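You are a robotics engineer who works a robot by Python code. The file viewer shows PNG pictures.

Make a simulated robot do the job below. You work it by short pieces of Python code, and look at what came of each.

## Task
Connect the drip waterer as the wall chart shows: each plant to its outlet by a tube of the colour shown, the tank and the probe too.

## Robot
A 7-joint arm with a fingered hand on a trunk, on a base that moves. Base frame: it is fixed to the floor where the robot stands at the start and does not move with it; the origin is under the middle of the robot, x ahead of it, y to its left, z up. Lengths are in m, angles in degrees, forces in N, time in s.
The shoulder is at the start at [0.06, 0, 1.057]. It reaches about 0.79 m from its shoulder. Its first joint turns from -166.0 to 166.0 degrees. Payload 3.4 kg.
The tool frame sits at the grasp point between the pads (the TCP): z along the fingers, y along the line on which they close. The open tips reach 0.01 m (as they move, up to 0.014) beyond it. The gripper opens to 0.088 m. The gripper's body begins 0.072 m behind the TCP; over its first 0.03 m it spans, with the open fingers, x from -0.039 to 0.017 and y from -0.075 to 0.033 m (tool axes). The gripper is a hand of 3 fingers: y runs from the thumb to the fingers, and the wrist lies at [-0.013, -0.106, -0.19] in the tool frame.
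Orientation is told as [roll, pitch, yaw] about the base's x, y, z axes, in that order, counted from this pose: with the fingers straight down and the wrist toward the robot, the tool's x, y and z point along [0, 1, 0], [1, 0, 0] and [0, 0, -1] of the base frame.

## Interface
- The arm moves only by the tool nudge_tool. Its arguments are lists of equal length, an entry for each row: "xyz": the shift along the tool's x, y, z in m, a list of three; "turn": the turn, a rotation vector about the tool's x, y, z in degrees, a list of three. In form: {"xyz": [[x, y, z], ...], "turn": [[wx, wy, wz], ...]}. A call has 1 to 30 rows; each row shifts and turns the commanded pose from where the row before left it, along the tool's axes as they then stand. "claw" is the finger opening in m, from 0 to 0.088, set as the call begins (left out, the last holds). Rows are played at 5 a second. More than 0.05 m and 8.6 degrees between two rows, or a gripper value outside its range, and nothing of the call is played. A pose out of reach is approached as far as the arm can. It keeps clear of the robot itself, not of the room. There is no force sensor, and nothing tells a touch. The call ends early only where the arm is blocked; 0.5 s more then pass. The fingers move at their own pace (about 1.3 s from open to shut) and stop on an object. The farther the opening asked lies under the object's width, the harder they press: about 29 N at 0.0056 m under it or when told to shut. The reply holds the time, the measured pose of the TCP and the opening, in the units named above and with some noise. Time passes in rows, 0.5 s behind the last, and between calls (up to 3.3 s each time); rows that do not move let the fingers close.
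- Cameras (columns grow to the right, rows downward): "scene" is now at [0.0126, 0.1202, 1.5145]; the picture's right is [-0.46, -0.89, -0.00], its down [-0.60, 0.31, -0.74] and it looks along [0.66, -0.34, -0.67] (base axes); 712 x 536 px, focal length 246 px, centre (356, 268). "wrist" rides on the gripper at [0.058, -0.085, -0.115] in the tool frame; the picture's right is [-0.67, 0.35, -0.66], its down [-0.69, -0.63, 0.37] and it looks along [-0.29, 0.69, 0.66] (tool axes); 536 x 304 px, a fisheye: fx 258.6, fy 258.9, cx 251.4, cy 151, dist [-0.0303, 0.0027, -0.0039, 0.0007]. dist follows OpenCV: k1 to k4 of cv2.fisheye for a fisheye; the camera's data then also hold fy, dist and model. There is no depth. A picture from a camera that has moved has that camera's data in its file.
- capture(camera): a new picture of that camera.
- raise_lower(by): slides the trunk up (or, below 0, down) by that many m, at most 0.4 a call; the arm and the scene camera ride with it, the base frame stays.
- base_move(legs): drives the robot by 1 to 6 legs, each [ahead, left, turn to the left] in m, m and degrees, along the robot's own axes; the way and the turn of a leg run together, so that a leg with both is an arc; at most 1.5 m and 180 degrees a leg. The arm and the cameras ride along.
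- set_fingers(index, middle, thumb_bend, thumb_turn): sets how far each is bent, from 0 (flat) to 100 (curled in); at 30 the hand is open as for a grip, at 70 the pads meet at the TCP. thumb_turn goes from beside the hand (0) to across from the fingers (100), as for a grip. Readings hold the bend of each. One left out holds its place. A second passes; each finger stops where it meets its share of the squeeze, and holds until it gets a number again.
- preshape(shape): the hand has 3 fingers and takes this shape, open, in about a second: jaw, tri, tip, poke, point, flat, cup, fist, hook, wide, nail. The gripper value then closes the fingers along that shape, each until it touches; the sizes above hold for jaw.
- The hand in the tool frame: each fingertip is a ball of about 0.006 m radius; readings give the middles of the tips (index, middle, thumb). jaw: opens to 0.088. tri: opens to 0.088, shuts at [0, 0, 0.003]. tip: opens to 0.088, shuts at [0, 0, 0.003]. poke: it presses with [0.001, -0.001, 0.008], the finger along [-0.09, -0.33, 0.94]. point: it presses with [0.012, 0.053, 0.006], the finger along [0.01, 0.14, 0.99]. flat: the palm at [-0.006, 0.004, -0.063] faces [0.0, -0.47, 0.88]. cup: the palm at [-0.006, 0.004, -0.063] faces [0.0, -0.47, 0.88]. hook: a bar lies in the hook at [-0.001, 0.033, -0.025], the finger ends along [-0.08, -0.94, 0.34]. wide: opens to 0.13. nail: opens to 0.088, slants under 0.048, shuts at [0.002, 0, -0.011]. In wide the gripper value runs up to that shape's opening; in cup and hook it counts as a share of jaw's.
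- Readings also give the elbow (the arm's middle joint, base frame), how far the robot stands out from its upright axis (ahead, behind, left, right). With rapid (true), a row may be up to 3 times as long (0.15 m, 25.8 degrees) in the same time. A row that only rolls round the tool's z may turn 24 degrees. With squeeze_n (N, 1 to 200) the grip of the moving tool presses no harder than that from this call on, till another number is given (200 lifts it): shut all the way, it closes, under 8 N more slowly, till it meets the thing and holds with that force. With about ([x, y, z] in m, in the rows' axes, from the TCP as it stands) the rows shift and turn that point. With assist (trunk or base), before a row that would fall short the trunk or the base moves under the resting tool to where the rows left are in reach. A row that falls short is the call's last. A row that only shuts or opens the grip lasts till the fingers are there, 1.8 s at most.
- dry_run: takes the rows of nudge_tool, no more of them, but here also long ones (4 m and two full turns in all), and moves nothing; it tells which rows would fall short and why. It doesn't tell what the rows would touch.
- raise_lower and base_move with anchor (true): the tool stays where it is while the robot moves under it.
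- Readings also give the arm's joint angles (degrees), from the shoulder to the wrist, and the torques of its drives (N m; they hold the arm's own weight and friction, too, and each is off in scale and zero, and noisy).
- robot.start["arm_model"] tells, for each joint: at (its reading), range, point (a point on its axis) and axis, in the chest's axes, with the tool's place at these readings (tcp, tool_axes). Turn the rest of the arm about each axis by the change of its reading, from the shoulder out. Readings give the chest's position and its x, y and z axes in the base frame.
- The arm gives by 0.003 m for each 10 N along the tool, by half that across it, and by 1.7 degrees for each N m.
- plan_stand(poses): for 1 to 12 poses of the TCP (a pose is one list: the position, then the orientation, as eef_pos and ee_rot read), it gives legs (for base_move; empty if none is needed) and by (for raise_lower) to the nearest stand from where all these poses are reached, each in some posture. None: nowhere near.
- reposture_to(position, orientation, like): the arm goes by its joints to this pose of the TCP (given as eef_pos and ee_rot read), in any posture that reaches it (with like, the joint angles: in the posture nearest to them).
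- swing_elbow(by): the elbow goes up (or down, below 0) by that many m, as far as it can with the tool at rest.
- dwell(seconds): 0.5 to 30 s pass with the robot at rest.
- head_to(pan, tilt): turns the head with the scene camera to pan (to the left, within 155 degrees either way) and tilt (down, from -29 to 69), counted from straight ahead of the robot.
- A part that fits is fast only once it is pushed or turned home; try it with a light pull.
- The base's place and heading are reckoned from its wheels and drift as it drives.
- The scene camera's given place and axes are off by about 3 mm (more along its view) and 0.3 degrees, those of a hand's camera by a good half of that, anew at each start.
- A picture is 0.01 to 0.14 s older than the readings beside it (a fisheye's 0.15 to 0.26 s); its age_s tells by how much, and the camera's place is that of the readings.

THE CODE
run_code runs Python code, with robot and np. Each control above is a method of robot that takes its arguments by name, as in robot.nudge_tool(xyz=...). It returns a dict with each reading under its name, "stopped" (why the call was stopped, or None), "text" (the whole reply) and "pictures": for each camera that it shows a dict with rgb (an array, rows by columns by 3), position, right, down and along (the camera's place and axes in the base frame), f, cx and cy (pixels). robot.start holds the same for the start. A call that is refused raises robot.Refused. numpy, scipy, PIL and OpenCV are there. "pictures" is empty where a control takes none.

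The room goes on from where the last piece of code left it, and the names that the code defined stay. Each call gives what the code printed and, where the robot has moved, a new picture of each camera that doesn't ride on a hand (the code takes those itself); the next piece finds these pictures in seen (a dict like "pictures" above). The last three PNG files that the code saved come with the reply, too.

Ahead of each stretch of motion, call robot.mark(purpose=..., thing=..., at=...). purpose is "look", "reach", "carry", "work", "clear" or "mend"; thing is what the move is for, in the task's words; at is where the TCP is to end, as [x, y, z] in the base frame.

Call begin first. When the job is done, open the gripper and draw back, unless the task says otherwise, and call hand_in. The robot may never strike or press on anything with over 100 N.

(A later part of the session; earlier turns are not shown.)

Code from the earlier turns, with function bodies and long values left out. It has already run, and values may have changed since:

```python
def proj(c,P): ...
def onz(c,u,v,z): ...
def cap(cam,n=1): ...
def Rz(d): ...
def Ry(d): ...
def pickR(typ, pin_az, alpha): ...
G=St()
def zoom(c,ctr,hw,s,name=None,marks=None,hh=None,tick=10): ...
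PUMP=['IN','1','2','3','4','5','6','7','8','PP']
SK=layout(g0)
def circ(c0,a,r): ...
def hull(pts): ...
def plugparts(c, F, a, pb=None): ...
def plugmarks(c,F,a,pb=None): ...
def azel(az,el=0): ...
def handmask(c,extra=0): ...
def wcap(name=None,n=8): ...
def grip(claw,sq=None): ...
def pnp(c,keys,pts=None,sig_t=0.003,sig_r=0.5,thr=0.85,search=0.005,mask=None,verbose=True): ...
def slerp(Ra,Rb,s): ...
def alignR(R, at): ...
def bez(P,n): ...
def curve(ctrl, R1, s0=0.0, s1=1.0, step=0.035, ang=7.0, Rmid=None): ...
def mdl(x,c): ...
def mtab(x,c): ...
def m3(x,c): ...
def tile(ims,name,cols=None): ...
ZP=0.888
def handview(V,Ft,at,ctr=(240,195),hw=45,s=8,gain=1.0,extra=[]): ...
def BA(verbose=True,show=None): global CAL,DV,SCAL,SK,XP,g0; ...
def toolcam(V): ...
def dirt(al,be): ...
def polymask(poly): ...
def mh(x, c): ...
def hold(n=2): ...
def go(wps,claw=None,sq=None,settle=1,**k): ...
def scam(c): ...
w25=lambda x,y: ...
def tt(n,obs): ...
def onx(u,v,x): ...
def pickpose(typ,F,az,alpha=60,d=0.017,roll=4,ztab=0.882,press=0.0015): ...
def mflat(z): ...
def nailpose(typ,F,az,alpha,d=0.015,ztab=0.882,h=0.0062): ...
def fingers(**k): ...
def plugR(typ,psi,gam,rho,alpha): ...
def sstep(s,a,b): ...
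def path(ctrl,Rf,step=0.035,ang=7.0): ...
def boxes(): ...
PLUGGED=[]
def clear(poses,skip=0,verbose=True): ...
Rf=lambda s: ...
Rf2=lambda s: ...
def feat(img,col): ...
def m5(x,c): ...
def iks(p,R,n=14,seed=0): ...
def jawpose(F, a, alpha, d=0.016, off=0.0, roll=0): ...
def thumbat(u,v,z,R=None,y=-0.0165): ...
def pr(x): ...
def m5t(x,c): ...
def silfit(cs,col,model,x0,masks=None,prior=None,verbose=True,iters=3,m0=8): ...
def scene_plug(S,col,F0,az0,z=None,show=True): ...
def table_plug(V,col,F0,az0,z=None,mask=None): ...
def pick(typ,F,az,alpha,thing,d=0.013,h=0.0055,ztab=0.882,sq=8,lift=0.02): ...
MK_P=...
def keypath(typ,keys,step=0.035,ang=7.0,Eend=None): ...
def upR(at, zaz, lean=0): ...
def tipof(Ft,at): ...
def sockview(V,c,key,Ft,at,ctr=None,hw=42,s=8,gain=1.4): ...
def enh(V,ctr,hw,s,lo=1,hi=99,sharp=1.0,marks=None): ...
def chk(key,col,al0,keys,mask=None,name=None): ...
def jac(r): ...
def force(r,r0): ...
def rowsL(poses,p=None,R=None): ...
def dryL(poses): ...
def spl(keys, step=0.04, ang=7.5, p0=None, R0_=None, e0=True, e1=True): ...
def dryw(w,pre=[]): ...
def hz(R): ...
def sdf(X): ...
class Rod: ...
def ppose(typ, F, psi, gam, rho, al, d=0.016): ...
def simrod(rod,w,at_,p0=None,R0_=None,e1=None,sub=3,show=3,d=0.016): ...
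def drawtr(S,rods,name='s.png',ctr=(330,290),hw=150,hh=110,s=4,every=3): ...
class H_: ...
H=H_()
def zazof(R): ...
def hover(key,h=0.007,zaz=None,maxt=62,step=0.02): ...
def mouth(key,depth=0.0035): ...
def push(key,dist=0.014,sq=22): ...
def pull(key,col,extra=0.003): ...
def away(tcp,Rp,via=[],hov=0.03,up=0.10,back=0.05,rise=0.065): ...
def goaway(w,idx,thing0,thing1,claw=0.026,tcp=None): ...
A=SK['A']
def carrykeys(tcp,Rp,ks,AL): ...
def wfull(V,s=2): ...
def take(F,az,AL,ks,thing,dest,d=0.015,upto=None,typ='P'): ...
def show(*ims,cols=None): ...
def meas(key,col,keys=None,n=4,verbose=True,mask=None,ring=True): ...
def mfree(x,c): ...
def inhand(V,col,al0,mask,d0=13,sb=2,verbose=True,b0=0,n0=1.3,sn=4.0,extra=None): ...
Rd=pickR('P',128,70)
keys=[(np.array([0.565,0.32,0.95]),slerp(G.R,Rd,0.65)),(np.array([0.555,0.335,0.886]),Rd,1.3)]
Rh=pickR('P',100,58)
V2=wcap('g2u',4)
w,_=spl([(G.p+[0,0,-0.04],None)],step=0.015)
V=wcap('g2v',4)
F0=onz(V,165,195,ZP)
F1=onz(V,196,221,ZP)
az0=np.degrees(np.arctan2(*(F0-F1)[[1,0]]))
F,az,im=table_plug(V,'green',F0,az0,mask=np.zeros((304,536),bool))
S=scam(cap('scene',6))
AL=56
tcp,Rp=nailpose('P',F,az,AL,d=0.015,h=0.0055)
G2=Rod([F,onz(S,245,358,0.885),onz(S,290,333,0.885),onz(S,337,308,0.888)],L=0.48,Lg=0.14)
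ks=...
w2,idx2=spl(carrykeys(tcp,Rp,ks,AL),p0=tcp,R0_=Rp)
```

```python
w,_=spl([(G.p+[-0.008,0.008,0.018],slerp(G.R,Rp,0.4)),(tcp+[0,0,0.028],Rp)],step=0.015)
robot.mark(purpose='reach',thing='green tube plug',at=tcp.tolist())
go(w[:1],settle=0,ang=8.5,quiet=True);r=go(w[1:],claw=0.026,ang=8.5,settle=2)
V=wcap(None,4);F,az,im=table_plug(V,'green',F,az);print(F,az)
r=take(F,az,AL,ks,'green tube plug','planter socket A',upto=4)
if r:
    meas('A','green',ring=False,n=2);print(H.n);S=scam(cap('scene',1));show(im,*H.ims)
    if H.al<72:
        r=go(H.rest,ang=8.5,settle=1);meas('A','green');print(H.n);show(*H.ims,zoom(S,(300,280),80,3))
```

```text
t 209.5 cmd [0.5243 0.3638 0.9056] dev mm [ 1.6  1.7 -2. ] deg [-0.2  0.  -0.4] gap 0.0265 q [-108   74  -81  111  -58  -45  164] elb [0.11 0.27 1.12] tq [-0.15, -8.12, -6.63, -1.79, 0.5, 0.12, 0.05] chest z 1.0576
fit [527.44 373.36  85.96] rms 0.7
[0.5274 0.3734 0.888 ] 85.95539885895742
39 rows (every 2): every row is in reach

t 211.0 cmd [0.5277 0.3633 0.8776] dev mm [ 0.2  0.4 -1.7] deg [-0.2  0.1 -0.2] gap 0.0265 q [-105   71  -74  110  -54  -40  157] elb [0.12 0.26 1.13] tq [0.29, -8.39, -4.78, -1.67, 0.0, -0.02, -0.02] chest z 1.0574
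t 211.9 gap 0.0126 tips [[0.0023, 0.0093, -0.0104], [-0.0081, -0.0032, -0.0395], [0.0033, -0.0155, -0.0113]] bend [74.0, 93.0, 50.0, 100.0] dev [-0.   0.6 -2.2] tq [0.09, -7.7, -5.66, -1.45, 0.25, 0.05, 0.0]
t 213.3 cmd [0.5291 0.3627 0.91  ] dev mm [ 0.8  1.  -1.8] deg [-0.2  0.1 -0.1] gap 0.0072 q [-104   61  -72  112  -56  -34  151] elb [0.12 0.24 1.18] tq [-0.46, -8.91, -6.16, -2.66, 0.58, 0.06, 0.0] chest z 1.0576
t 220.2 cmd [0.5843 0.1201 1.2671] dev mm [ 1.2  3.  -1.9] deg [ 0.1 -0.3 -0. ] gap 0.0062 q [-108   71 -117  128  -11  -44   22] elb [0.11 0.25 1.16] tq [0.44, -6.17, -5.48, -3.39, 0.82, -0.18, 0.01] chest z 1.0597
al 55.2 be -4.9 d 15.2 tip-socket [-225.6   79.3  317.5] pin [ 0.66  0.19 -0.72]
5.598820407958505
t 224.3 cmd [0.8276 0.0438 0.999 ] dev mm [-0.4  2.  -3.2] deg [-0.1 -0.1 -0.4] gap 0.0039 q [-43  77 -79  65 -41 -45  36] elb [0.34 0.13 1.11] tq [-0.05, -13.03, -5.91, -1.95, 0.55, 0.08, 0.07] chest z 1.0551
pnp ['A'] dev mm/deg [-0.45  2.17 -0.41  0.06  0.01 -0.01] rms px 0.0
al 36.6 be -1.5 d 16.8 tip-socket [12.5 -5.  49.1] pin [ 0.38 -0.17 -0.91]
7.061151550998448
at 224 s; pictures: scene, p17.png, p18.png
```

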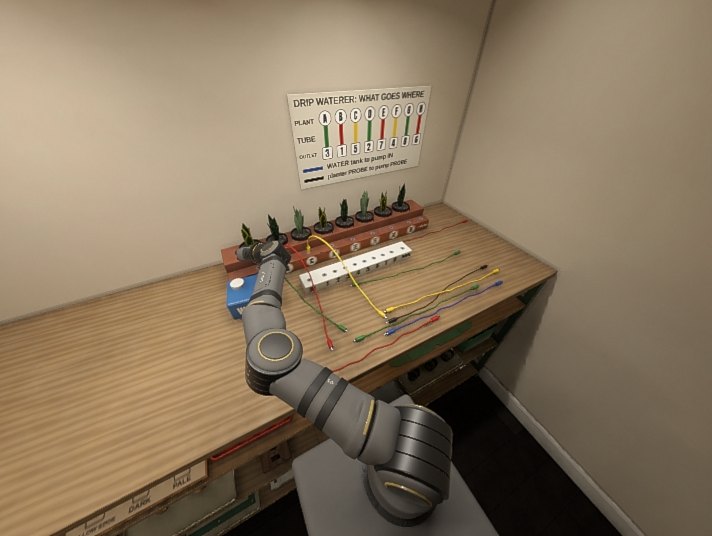

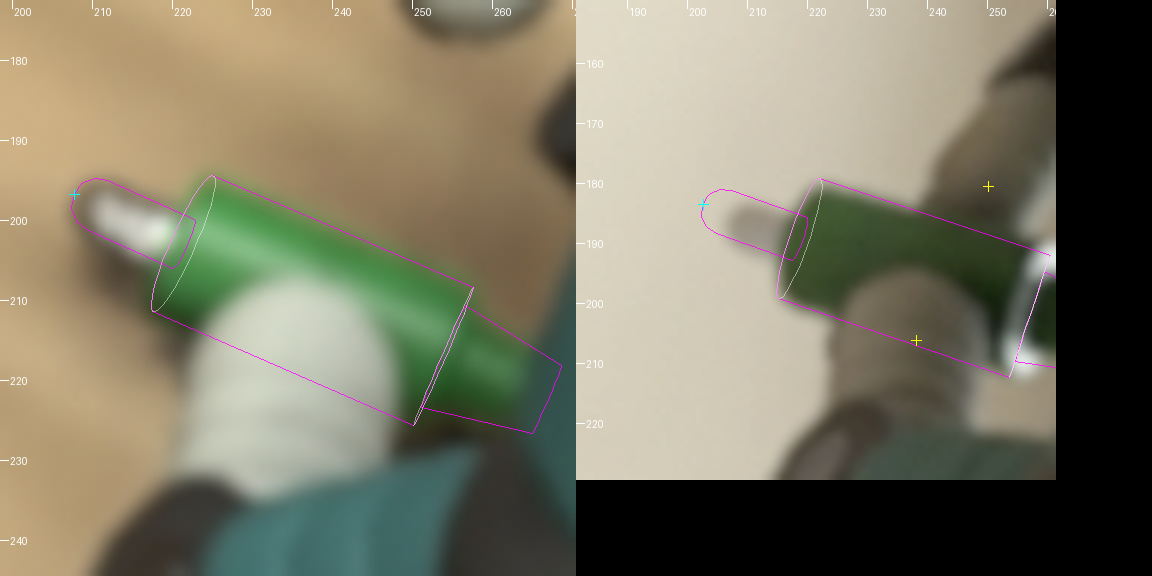

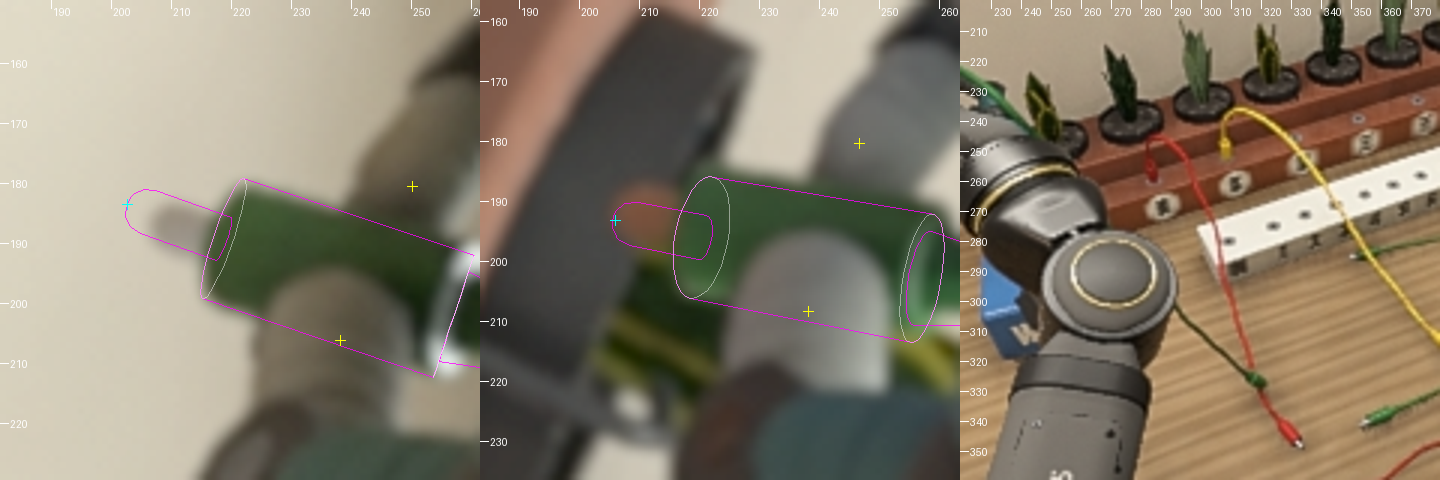

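```python
V=wcap('g2t',10);F_,a_,x=inhand(V,'green',36,MK_P,d0=17,n0=6);S=scam(cap('scene',6))
show(enh(V,(240,195),40,9),handview(V,F_,a_,ctr=(240,195),hw=40,s=9,gain=1.4));show(wfull(V));show(zoom(S,(295,285),75,6))
```

```text
fit [-3.59 -2.29 -6.76 36.26 -1.27 16.95] rms 1.13
n 7.2 pin tip [12.3 -2.9 15. ]
at 224 s; pictures: p19.png, p20.png, p21.png
```

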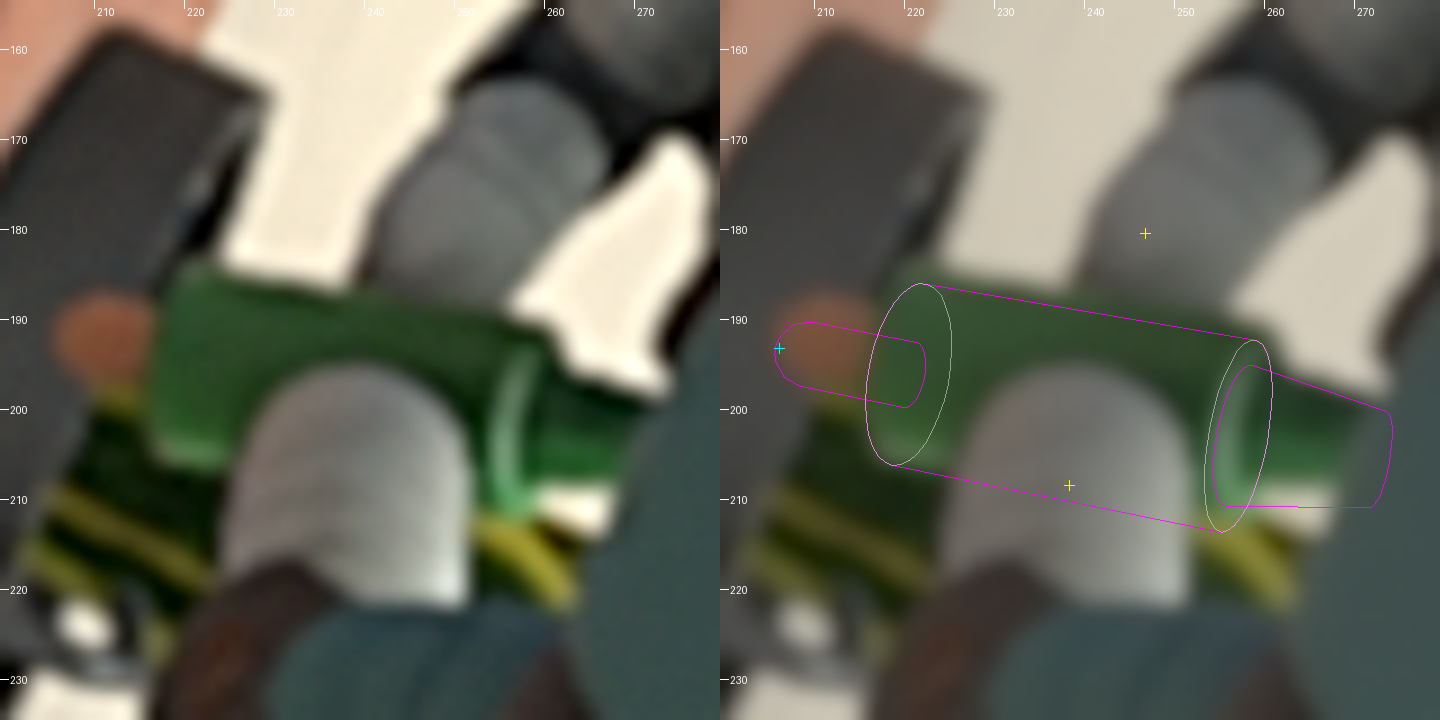

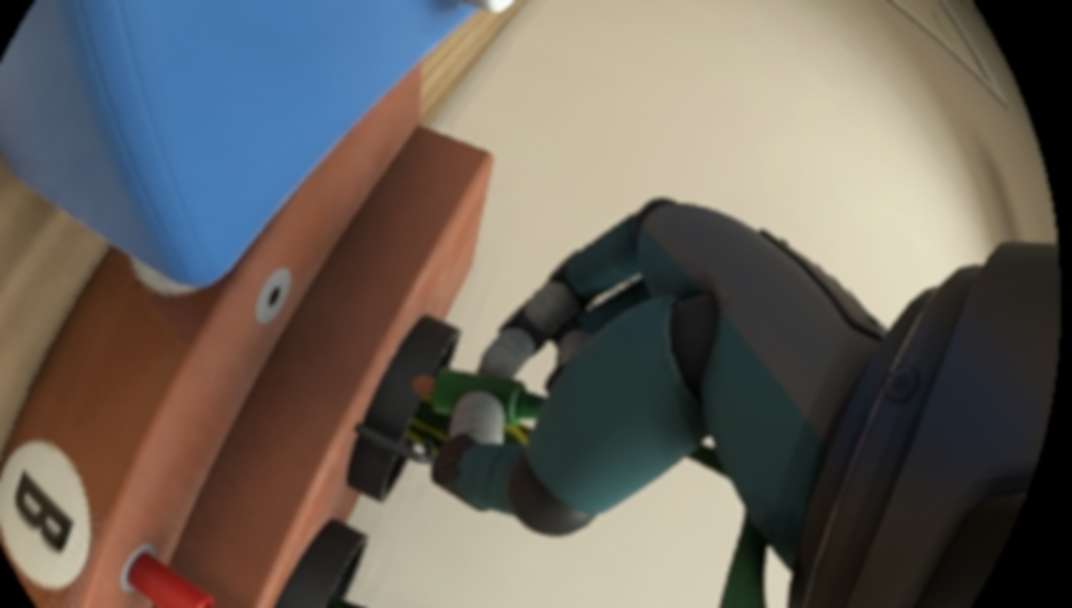

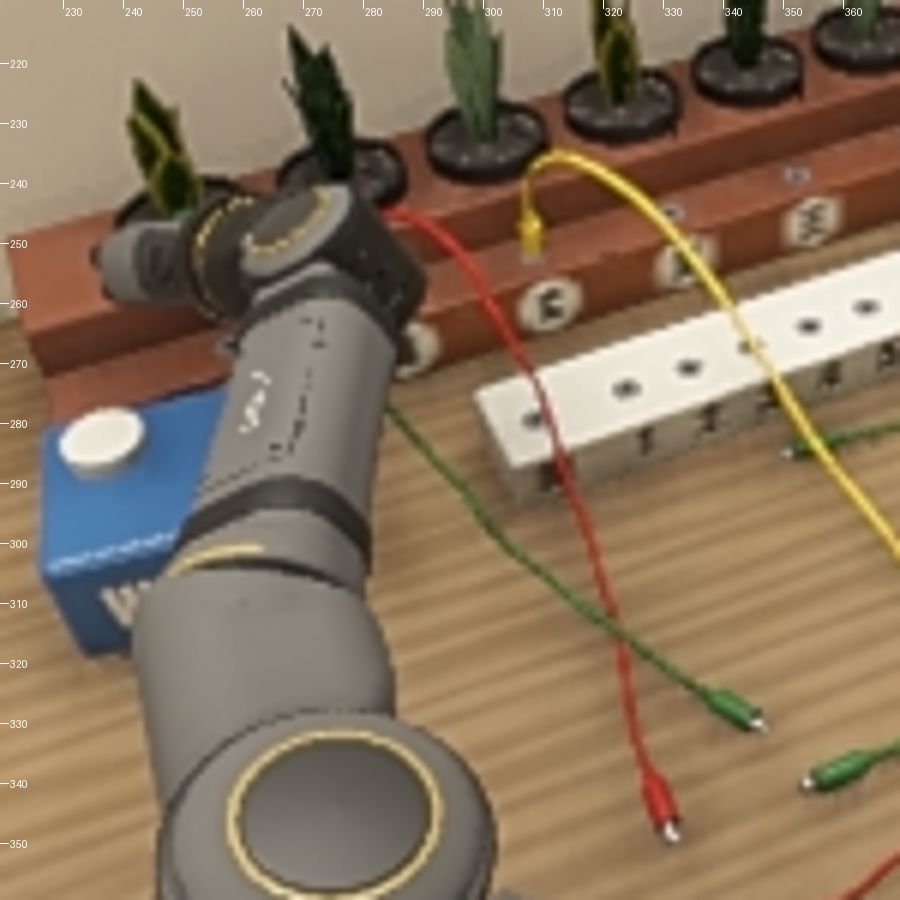

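```python
H.n0=6
def meas(key,col,keys=None,n=4,verbose=True,mask=None,ring=True):
    V=wcap(None,n);Ft,at,x=inhand(V,col,H.al,MK_P if mask is None else mask,d0=H.d,b0=0,sb=2,verbose=False,n0=H.n0);H.al=x[3];H.d=x[5];H.n0=0.7*H.n+0.3*1.3
    near=[k for k in (sorted(SK,key=lambda k:np.linalg.norm(SK[k]-SK[key]))[:4] if keys is None else keys) if k not in PLUGGED and (k in PUMP)==(key in PUMP)]
    c=pnp(V,near if ring else [],verbose=verbose and ring,search=0.004)
    if ring and np.allclose(c['tp'],V['tp']) and key in near:c=pnp(V,[key],verbose=verbose,search=0.009,thr=0.75)
    H.V,H.c,H.Ft,H.at=V,c,Ft,at;H.e=c['tp']+c['tR']@tipof(Ft,at)-SK[key];H.dev=c['tp']-G.p;H.pin=c['tR']@at
    if verbose:print('al %.1f be %.1f d %.1f n %.1f'%(x[3],x[4],x[5],H.n),'tip-socket',(H.e*1e3).round(1),'pin',H.pin.round(2))
    H.ims.append(sockview(V,c,key,Ft,at,hw=40,s=6))
H.ims=[];meas('A','green')
R=upR(H.at,-24);cl=clear([(A-R@H.Ft,R)])
if min(v[0] for v in cl.values())>=1:
    hover('A',h=0.007,zaz=-24);meas('A','green');H.ims.append(enh(H.V,(212,192),24,10))
show(*H.ims)
```

```text
pnp ['A'] dev mm/deg [-0.45  2.15 -0.42  0.06  0.01 -0.01] rms px 0.0
al 36.3 be -1.3 d 16.9 n 7.1 tip-socket [12.8 -5.  49.1] pin [ 0.39 -0.16 -0.91]
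clearance mm (row, ball): {'step': (7, 0, 3), 'upper': (13, 0, 7), 'tank': (18, 0, 5)}
clearance mm (row, ball): {'upper': (16, 0, 2)}
t 226.6 cmd [0.8225 0.0456 0.9581] dev mm [ 0.1  0.1 -2.6] deg [ 0.  -0.1 -0.2] gap 0.0038 q [-23  80 -78  31 -67 -57  77] elb [0.37 0.04 1.09] tq [-0.39, -14.74, -3.09, -1.45, 0.6, 0.2, 0.01] chest z 1.0551
pnp [] dev mm/deg [0. 0. 0. 0. 0. 0.] rms px None
pnp ['A'] dev mm/deg [-0.73  1.06 -0.87  0.01  0.01 -0.  ] rms px 0.0
al 34.0 be 1.1 d 16.6 n 5.9 tip-socket [0.1 0.1 7.2] pin [ 0.06  0.02 -1.  ]
at 227 s; pictures: scene, p22.png
```

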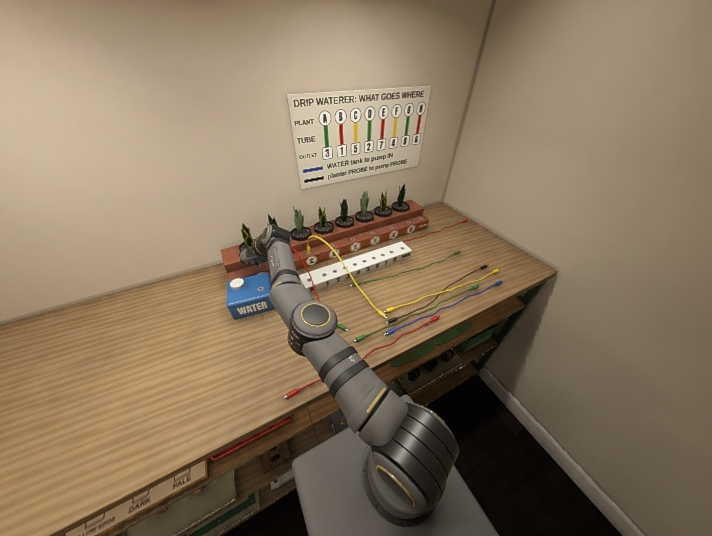

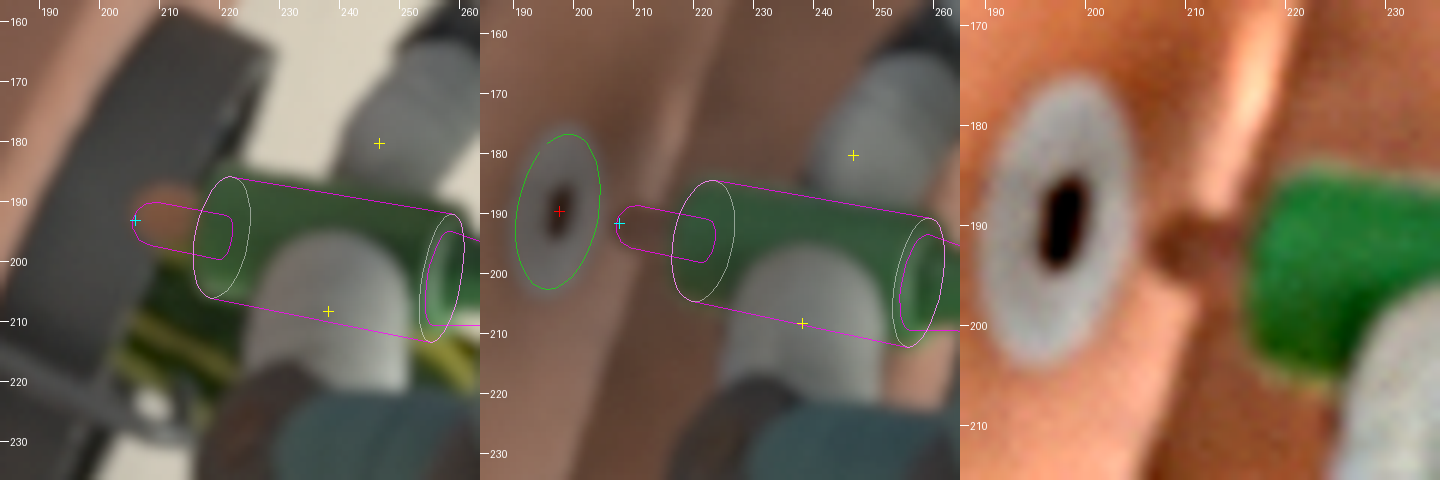

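```python
H.ims=[];robot.mark(purpose='work',thing='push green plug into planter socket A',at=(G.p+[0,0,-0.017]).tolist())
mouth('A',0.0055);meas('A','green',ring=False);H.ims.append(enh(H.V,(222,194),24,10));show(*H.ims)
```

```text
t 228.2 cmd [0.8224 0.0455 0.9454] dev mm [ 1.7 -1.3  0.2] deg [-0.2 -0.1 -0.2] gap 0.0038 q [-23  81 -77  32 -66 -56  75] elb [0.38 0.04 1.09] tq [0.21, -12.88, -2.66, -1.26, 0.38, 0.1, 0.03] chest z 1.0551
F [-0.9  0.2  2.8]
al 32.8 be 0.6 d 15.4 n 6.0 tip-socket [ 1.1 -1.6 -3.4] pin [ 0.07  0.   -1.  ]
at 228 s; pictures: scene, p23.png
```

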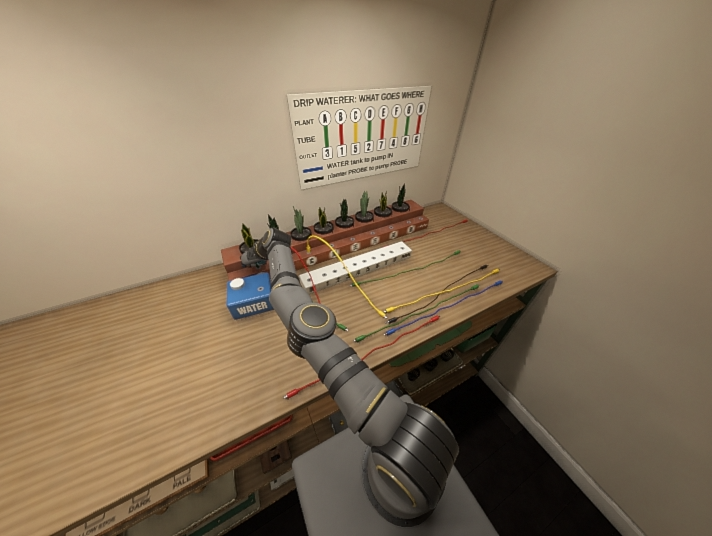

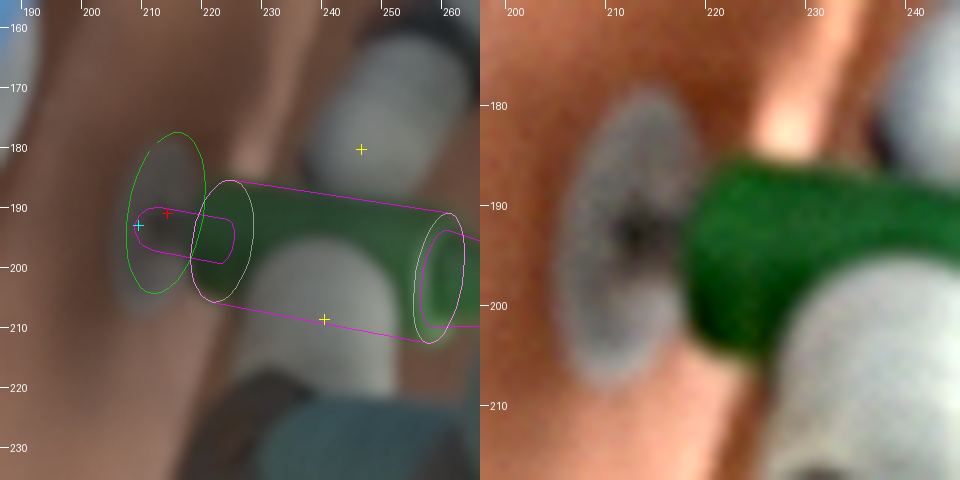

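```python
def stepin(key,col,dp,sq=None,settle=2,v=0.002):
    r=go([(G.p+np.array(dp)*1e-3,None,v)],claw=None if sq is None else 0.0,sq=sq,settle=settle,quiet=True);H.F=force(r,H.r0)[0];print('t',r['clock'],'F',H.F.round(1),'gap',r['finger_gap'])
    meas(key,col,ring=False);H.ims[-1]=enh(H.V,proj(H.V,H.V['tp']+H.V['tR']@(H.Ft-H.at*0.004)),26,9);print('  depth ~ %.1f'%(-H.e[2]*1e3-0.44*H.F[2]))
H.ims=[];stepin('A','green',[2.5,-0.6,-4.5],sq=14);show(*H.ims)
```

```text
t 229.5 F [-1.1  1.   4.5] gap 0.0037
al 40.1 be 1.5 d 12.6 n 8.9 tip-socket [ 3.6 -1.9 -5.9] pin [-0.04  0.07 -1.  ]
  depth ~ 3.9
at 230 s; pictures: scene, p24.png
```

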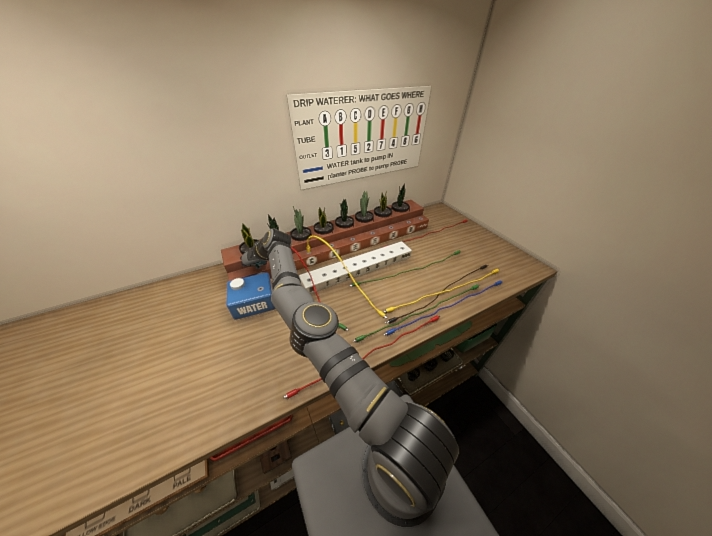

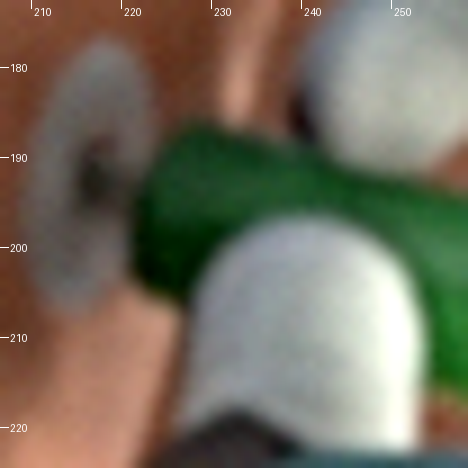

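```python
H.ims=[];robot.mark(purpose='mend',thing='seat the pinch anew on the green plug in socket A',at=(G.p+[0.0058,-0.0014,0.005]).tolist())
p0=G.p.copy()
r=go([(p0+[0.002,-0.0005,0.002],None),(p0+[0.0058,-0.0014,0.005],None,0.003)],claw=0.0112,sq=10,settle=0)
V=wcap(None,1)
r=grip(0.0,10)
H.n0=2;H.d=15;H.al=36;meas('A','green',ring=False);show(enh(V,(235,194),30,8),*H.ims,enh(H.V,(235,194),30,8))
```

```text
t 230.9 cmd [0.8307 0.0435 0.9459] dev mm [-1.4  0.2 -0.5] deg [-0.2 -0.1 -0.2] gap 0.0132 q [-15  83 -78  17 -68 -54  83] elb [0.38 0.01 1.08] tq [0.04, -14.1, -1.4, -1.84, 0.62, 0.19, 0.01] chest z 1.0551
t 232.1 gap 0.006 tips [[0.003, 0.0072, -0.0101], [-0.007, -0.0033, -0.0436], [0.0019, -0.0141, -0.0123]] bend [75.0, 96.0, 50.0, 100.0] dev [-1.6  0.7 -0.4] tq [0.28, -14.32, -1.81, -0.77, 0.3, 0.32, 0.01]
al 43.6 be 1.9 d 16.1 n 3.9 tip-socket [ 3.4 -0.1 -4.2] pin [-0.09  0.11 -0.99]
at 232 s; pictures: scene, p25.png
```

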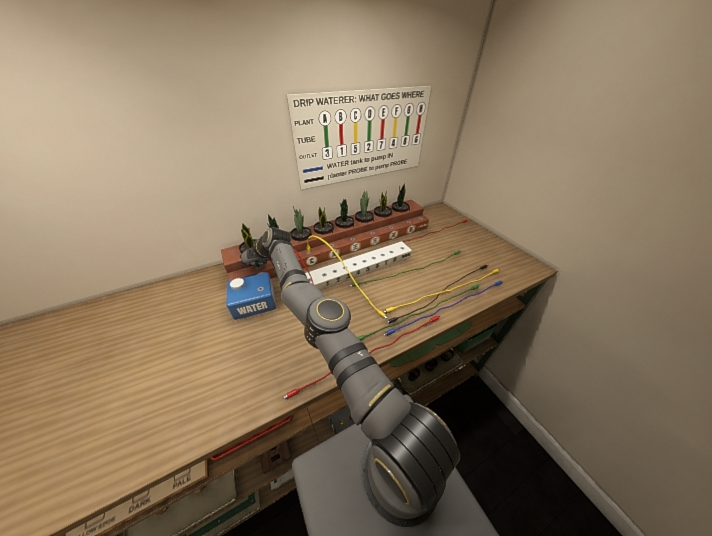

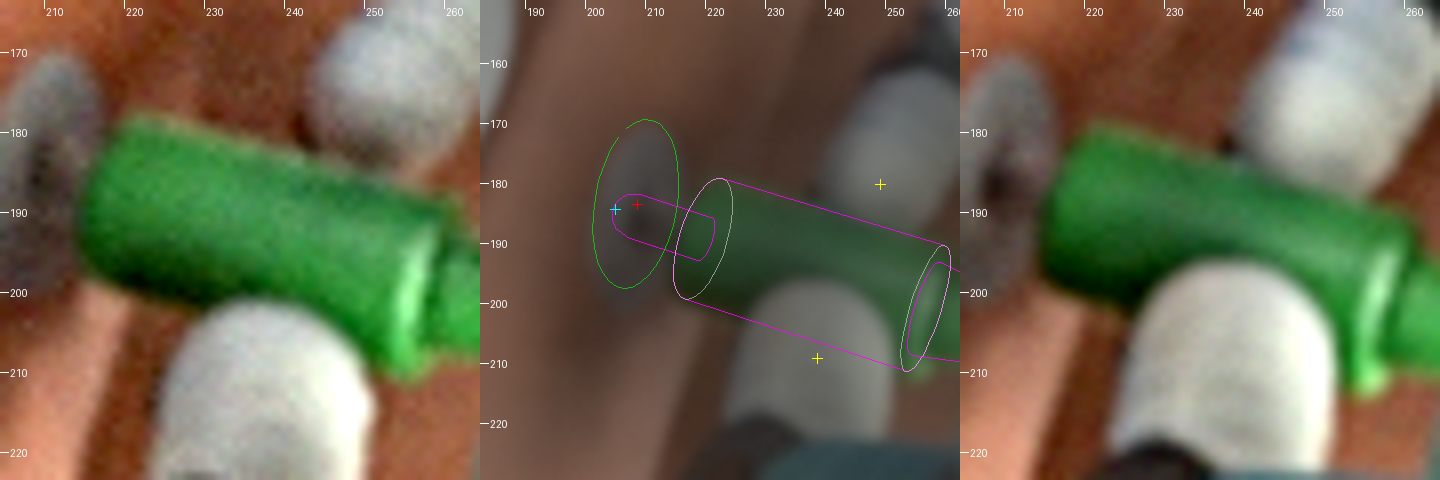

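```python
def turnabout(dtilt,dp):
    g=H.Ft-H.at*H.d*1e-3;zaz=zazof(G.R);R=Rz(zaz)@Ry(-dtilt)@Rz(-zaz)@G.R;return G.p+G.R@g+np.array(dp)*1e-3-R@g,R
H.ims=[];robot.mark(purpose='work',thing='push green plug into planter socket A',at=(G.p+[0,0,-0.01]).tolist())
p,R=turnabout(10,[-2.4,2.0,-3.5]);clear([(p+[0,0,-0.008],R)])
r=go([(p,R,0.002)],ang=3.5,settle=1);print(force(r,H.r0)[0].round(1))
meas('A','green',ring=False);show(*H.ims,enh(H.V,(235,194),30,8))
```

```text
clearance mm (row, ball): {'step': (1, 0, 3), 'upper': (9, 0, 7), 'tank': (12, 0, 16)}
t 233.4 cmd [0.8294 0.045  0.9433] dev mm [-1.6 -0.   0.4] deg [-0.1 -0.   0. ] gap 0.0056 q [-32  79 -74  48 -58 -49  56] elb [0.37 0.08 1.1 ] tq [-0.53, -11.42, -3.16, -1.33, 0.2, -0.03, 0.06] chest z 1.0551
[-1.   0.1  3.9]
al 44.9 be 2.0 d 13.4 n 4.7 tip-socket [ 5.2  0.  -5.3] pin [ 0.05  0.05 -1.  ]
at 234 s; pictures: scene, p26.png
```

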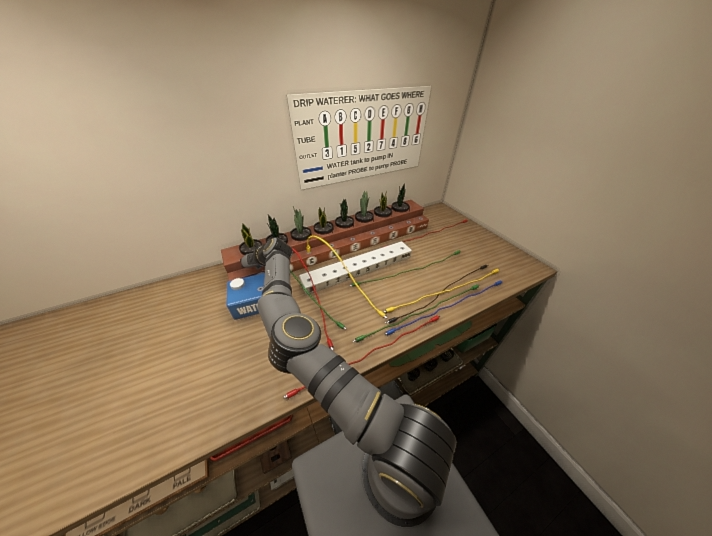

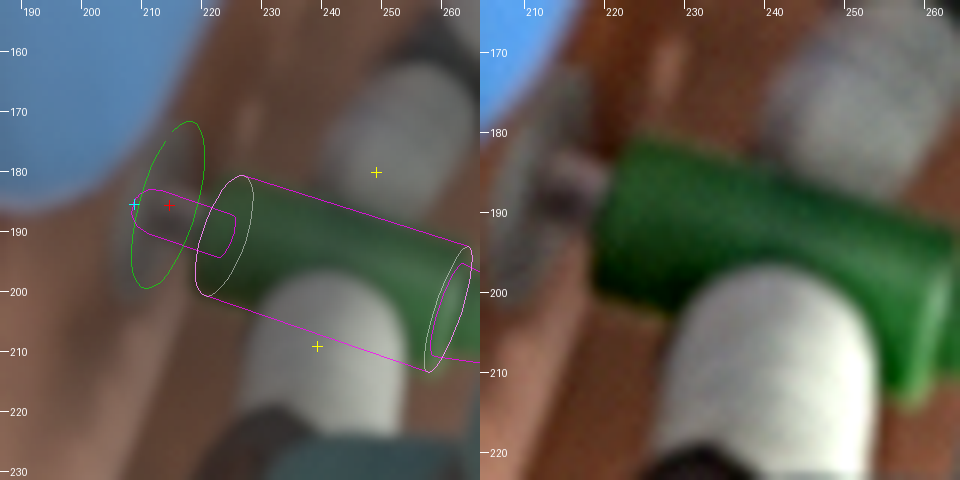

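```python
H.ims=[]
r=go([(G.p,None)]*2,claw=0.0,sq=22,settle=0,quiet=True);meas('A','green',ring=False,n=2)
if H.n<7:stepin('A','green',[0.8,0.3,-4])
show(*H.ims)
```

```text
al 47.0 be 2.4 d 13.0 n 5.0 tip-socket [ 4.8  0.4 -5. ] pin [ 0.02  0.07 -1.  ]
t 236.1 F [-2.3 -0.8 11. ] gap 0.0048
al 47.3 be 2.3 d 12.9 n 5.2 tip-socket [ 5.7  0.6 -9. ] pin [ 0.01  0.07 -1.  ]
  depth ~ 4.2
at 236 s; pictures: scene, p27.png
```

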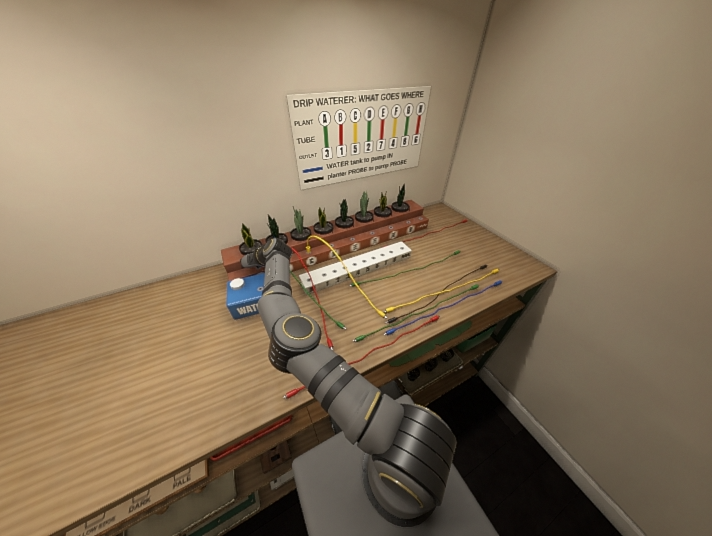

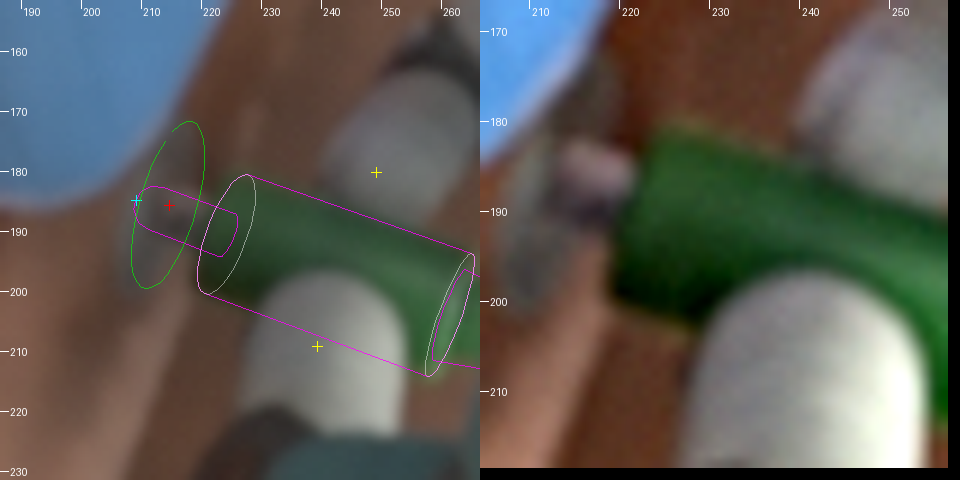

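```python
def fit_in(V,key,col,dev,mask=None,sb=8):
    mid=np.array([2.2,-2.0,-11.]);s=(V['tR'].T@(SK[key]-V['tp']-dev))*1e3;cm=toolcam(V)['position']*1e3;rv=(s-cm)/np.linalg.norm(s-cm)
    def pr(x):
        p=dirt(x[3],x[4]);n=np.cross([0,1,0],p);n/=np.linalg.norm(n);n*=np.sign(n[2]);w=x[:3]-mid;q=x[:3]+p*(x[5]+8)-s;e=rv-p*(rv@p)
        return np.r_[w[1]/0.5,w@p/0.1,x[4]/sb,(w@n-2)/4,(x[5]-H.d)/4,q@e/0.4]
    x=silfit([toolcam(V)],col,mh,[*((H.Ft-H.at*H.d*1e-3)*1e3),H.al,0,H.d],[MK_P if mask is None else mask],pr,True,m0=7);F,a,_=mh(x,None);print('pin',(V['tR']@a).round(2));return F,a
V=wcap(None,12);print(np.array(G.r['eef_pos'])-G.p)
ims=[]
for dx in(-0.0015,-0.003):
    F_,a_=fit_in(V,'A','green',np.array([dx,0,0.005]));ims.append(handview(V,F_,a_,ctr=(237,195),hw=34,s=8,gain=1.6))
show(*ims,enh(V,(237,195),34,8))
```

```text
[-0.0023 -0.0001  0.004 ]
fit [-0.12 -3.2  -8.05 52.1  -0.67 12.22] rms 0.81
pin [-0.08  0.06 -0.99]
fit [-0.52 -2.84 -7.7  50.4   0.6  12.41] rms 0.76
pin [-0.05  0.07 -1.  ]
at 236 s; pictures: p28.png
```

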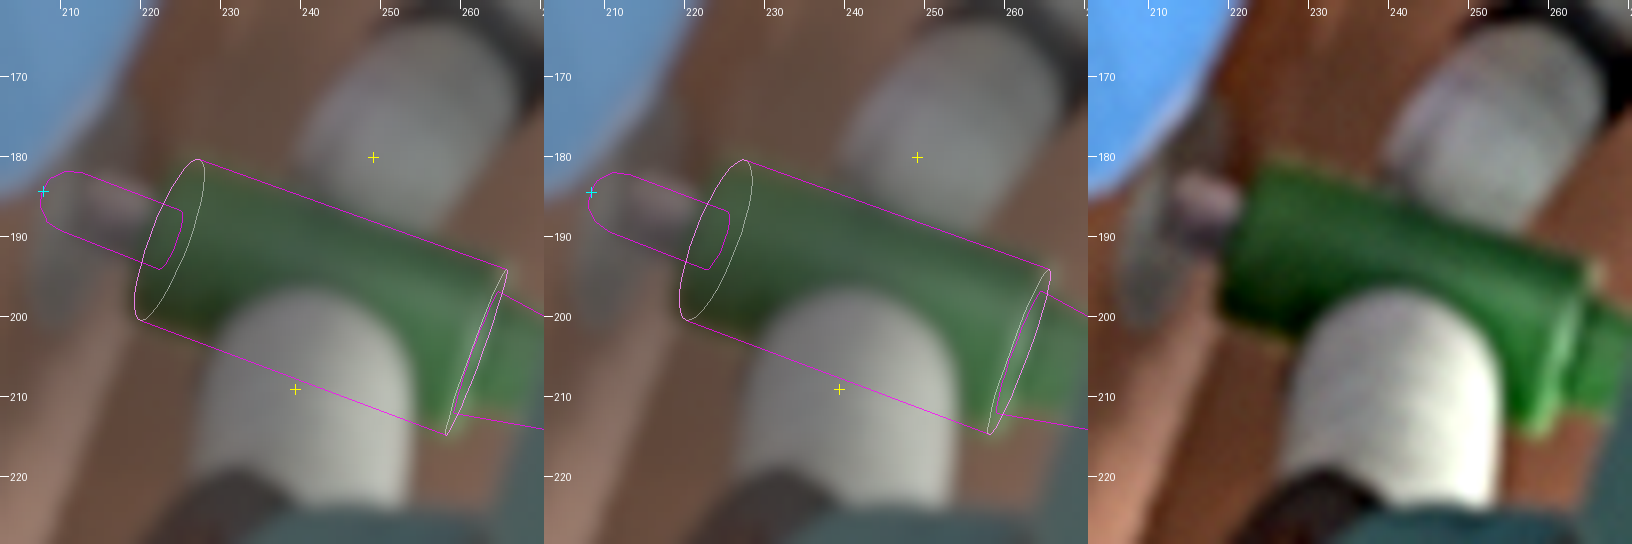

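```python
H.ims=[];stepin('A','green',[-0.6,1.8,-1.0],v=0.001);show(*H.ims)
```

```text
t 237.2 F [-1.2 -1.4 11. ] gap 0.0048
al 44.2 be 1.7 d 13.2 n 5.1 tip-socket [  6.    1.7 -10. ] pin [ 0.06  0.04 -1.  ]
  depth ~ 5.2
at 237 s; pictures: scene, p29.png
```

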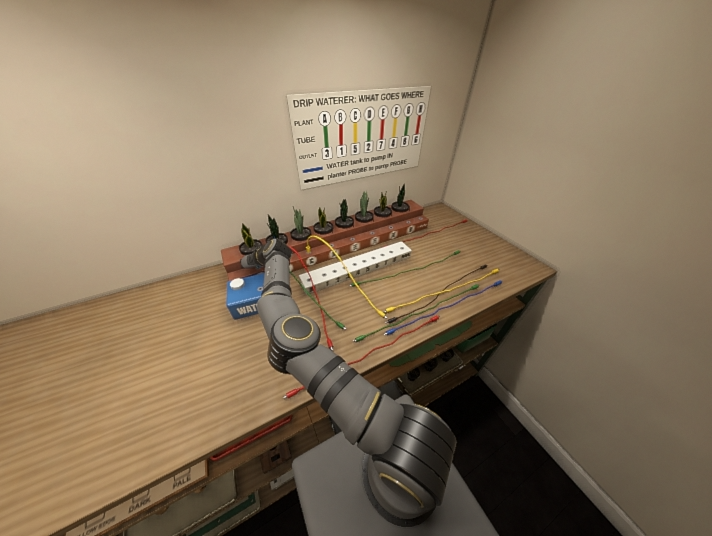

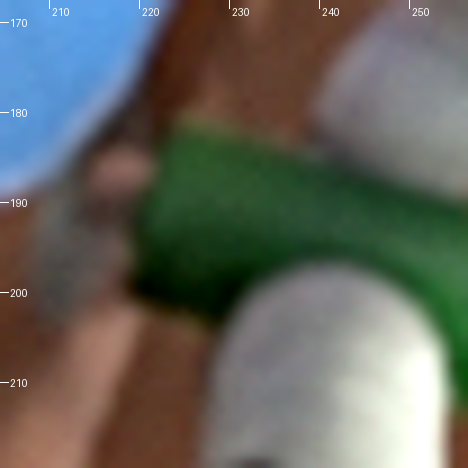

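```python
H.ims=[];p0=G.p.copy()
r=go([(p0+np.array(d)*1e-3,None) for d in([-1.2,0,-1],[-1.8,0.3,-2],[-1.0,0.9,-3],[-0.6,0.3,-4])],settle=2,quiet=True);print(force(r,H.r0))
meas('A','green',ring=False);show(enh(H.V,(232,192),30,9),wfull(H.V))
```

```text
(array([-3.9206, -1.5834, 10.1301]), array([ 0.3801,  0.8262, -1.0075, -1.0463, -0.2126, -0.0307,  0.079 ]))
al 33.7 be 0.5 d 8.5 n 6.1 tip-socket [ 8.7 -0.5 -7.7] pin [ 0.21 -0.06 -0.98]
at 239 s; pictures: scene, p30.png
```

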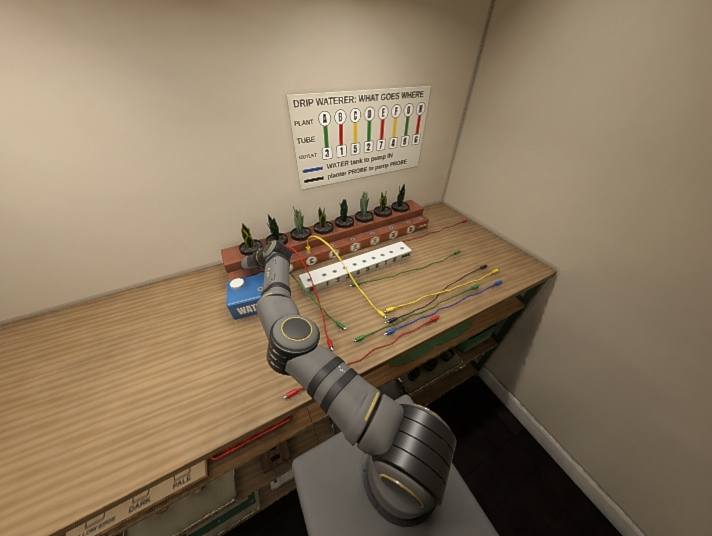

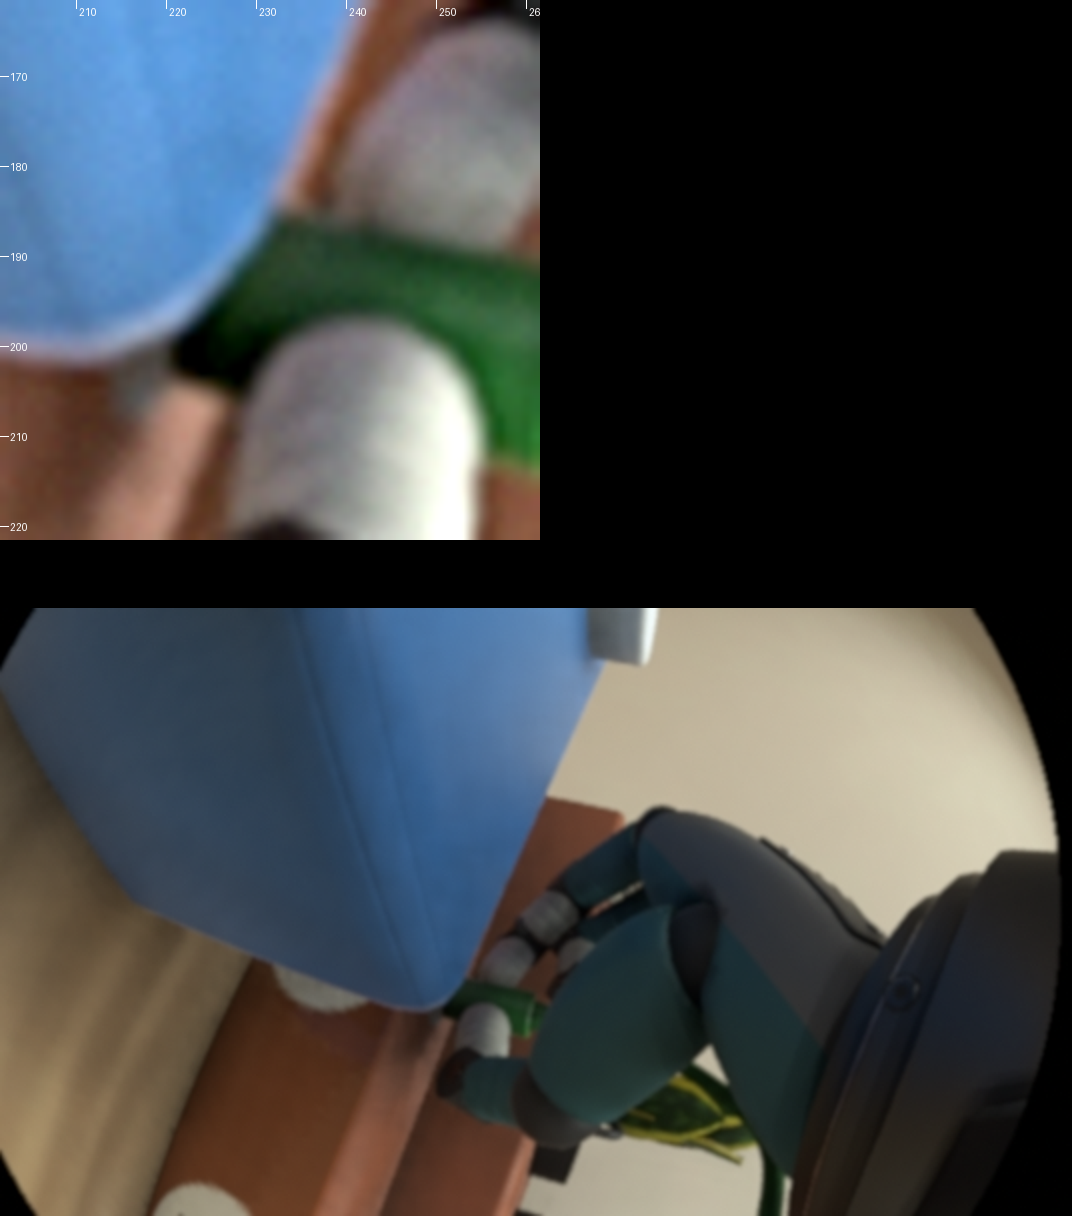

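```python
r=go([(G.p+[0,0,-0.0045],None,0.0015)],settle=2,quiet=True);print(force(r,H.r0))
V=wcap(None,8);show(enh(V,(232,200),30,9))
```

```text
(array([-0.782 , -2.0688, 14.8925]), array([-0.6904,  0.2738, -0.6972, -0.6125, -0.4161,  0.0968,  0.003 ]))
at 240 s; pictures: scene, p31.png
```

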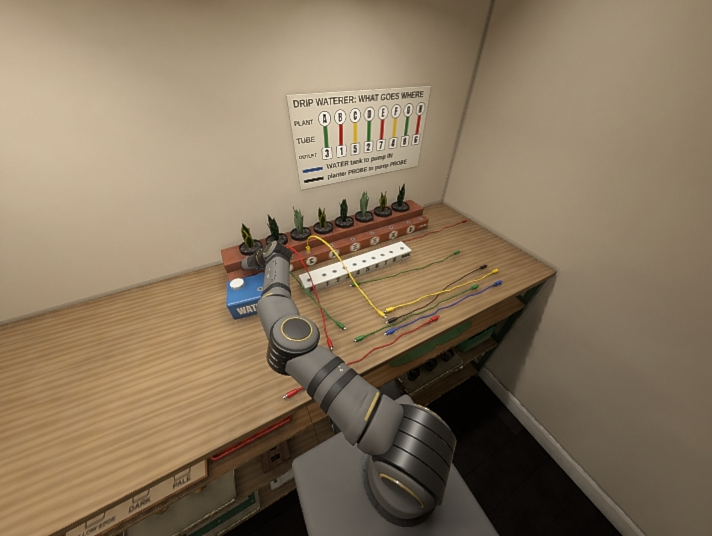

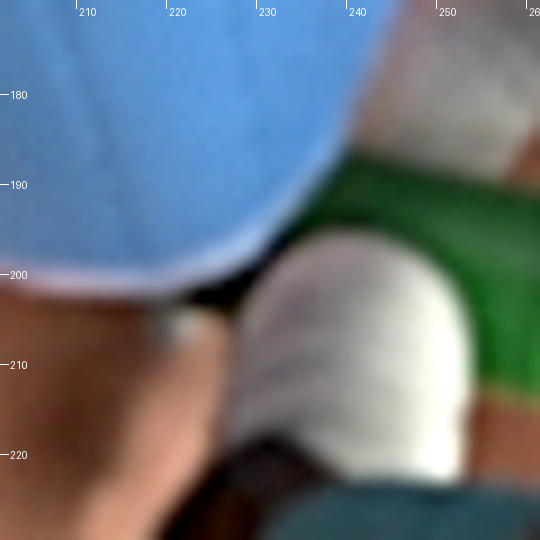

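```python
H.ims=[];pull('A','green')
Rn=pickR('P',80,70);b=hz(G.R)
keys=[(G.p-b*0.016+[0,0,0.022],None,2),(G.p-b*0.04+[0,0,0.08],slerp(G.R,Rn,0.06)),(np.array([0.64,0.13,1.09]),slerp(G.R,Rn,0.55)),(np.array([0.48,0.19,1.04]),Rn)]
w,idx=spl(keys);dryw(w);clear(w);show(*H.ims)
```

```text
t 240.6 cmd [0.829  0.0474 0.9394] dev mm [ 0.3 -1.4 -1.4] deg [-0.3  0.1  0. ] gap 0.0038 q [-32  80 -74  49 -58 -49  56] elb [0.37 0.09 1.1 ] tq [-2.34, -14.51, -4.0, -3.44, 1.08, -0.09, 0.07] chest z 1.0553
F [-1.5 -2.8 -0.9]
16 rows (every 1): every row is in reach

clearance mm (row, ball): {'step': (10, 0, 3), 'upper': (16, 0, 2), 'tank': (13, 0, 16)}
at 241 s; pictures: scene, p32.png
```

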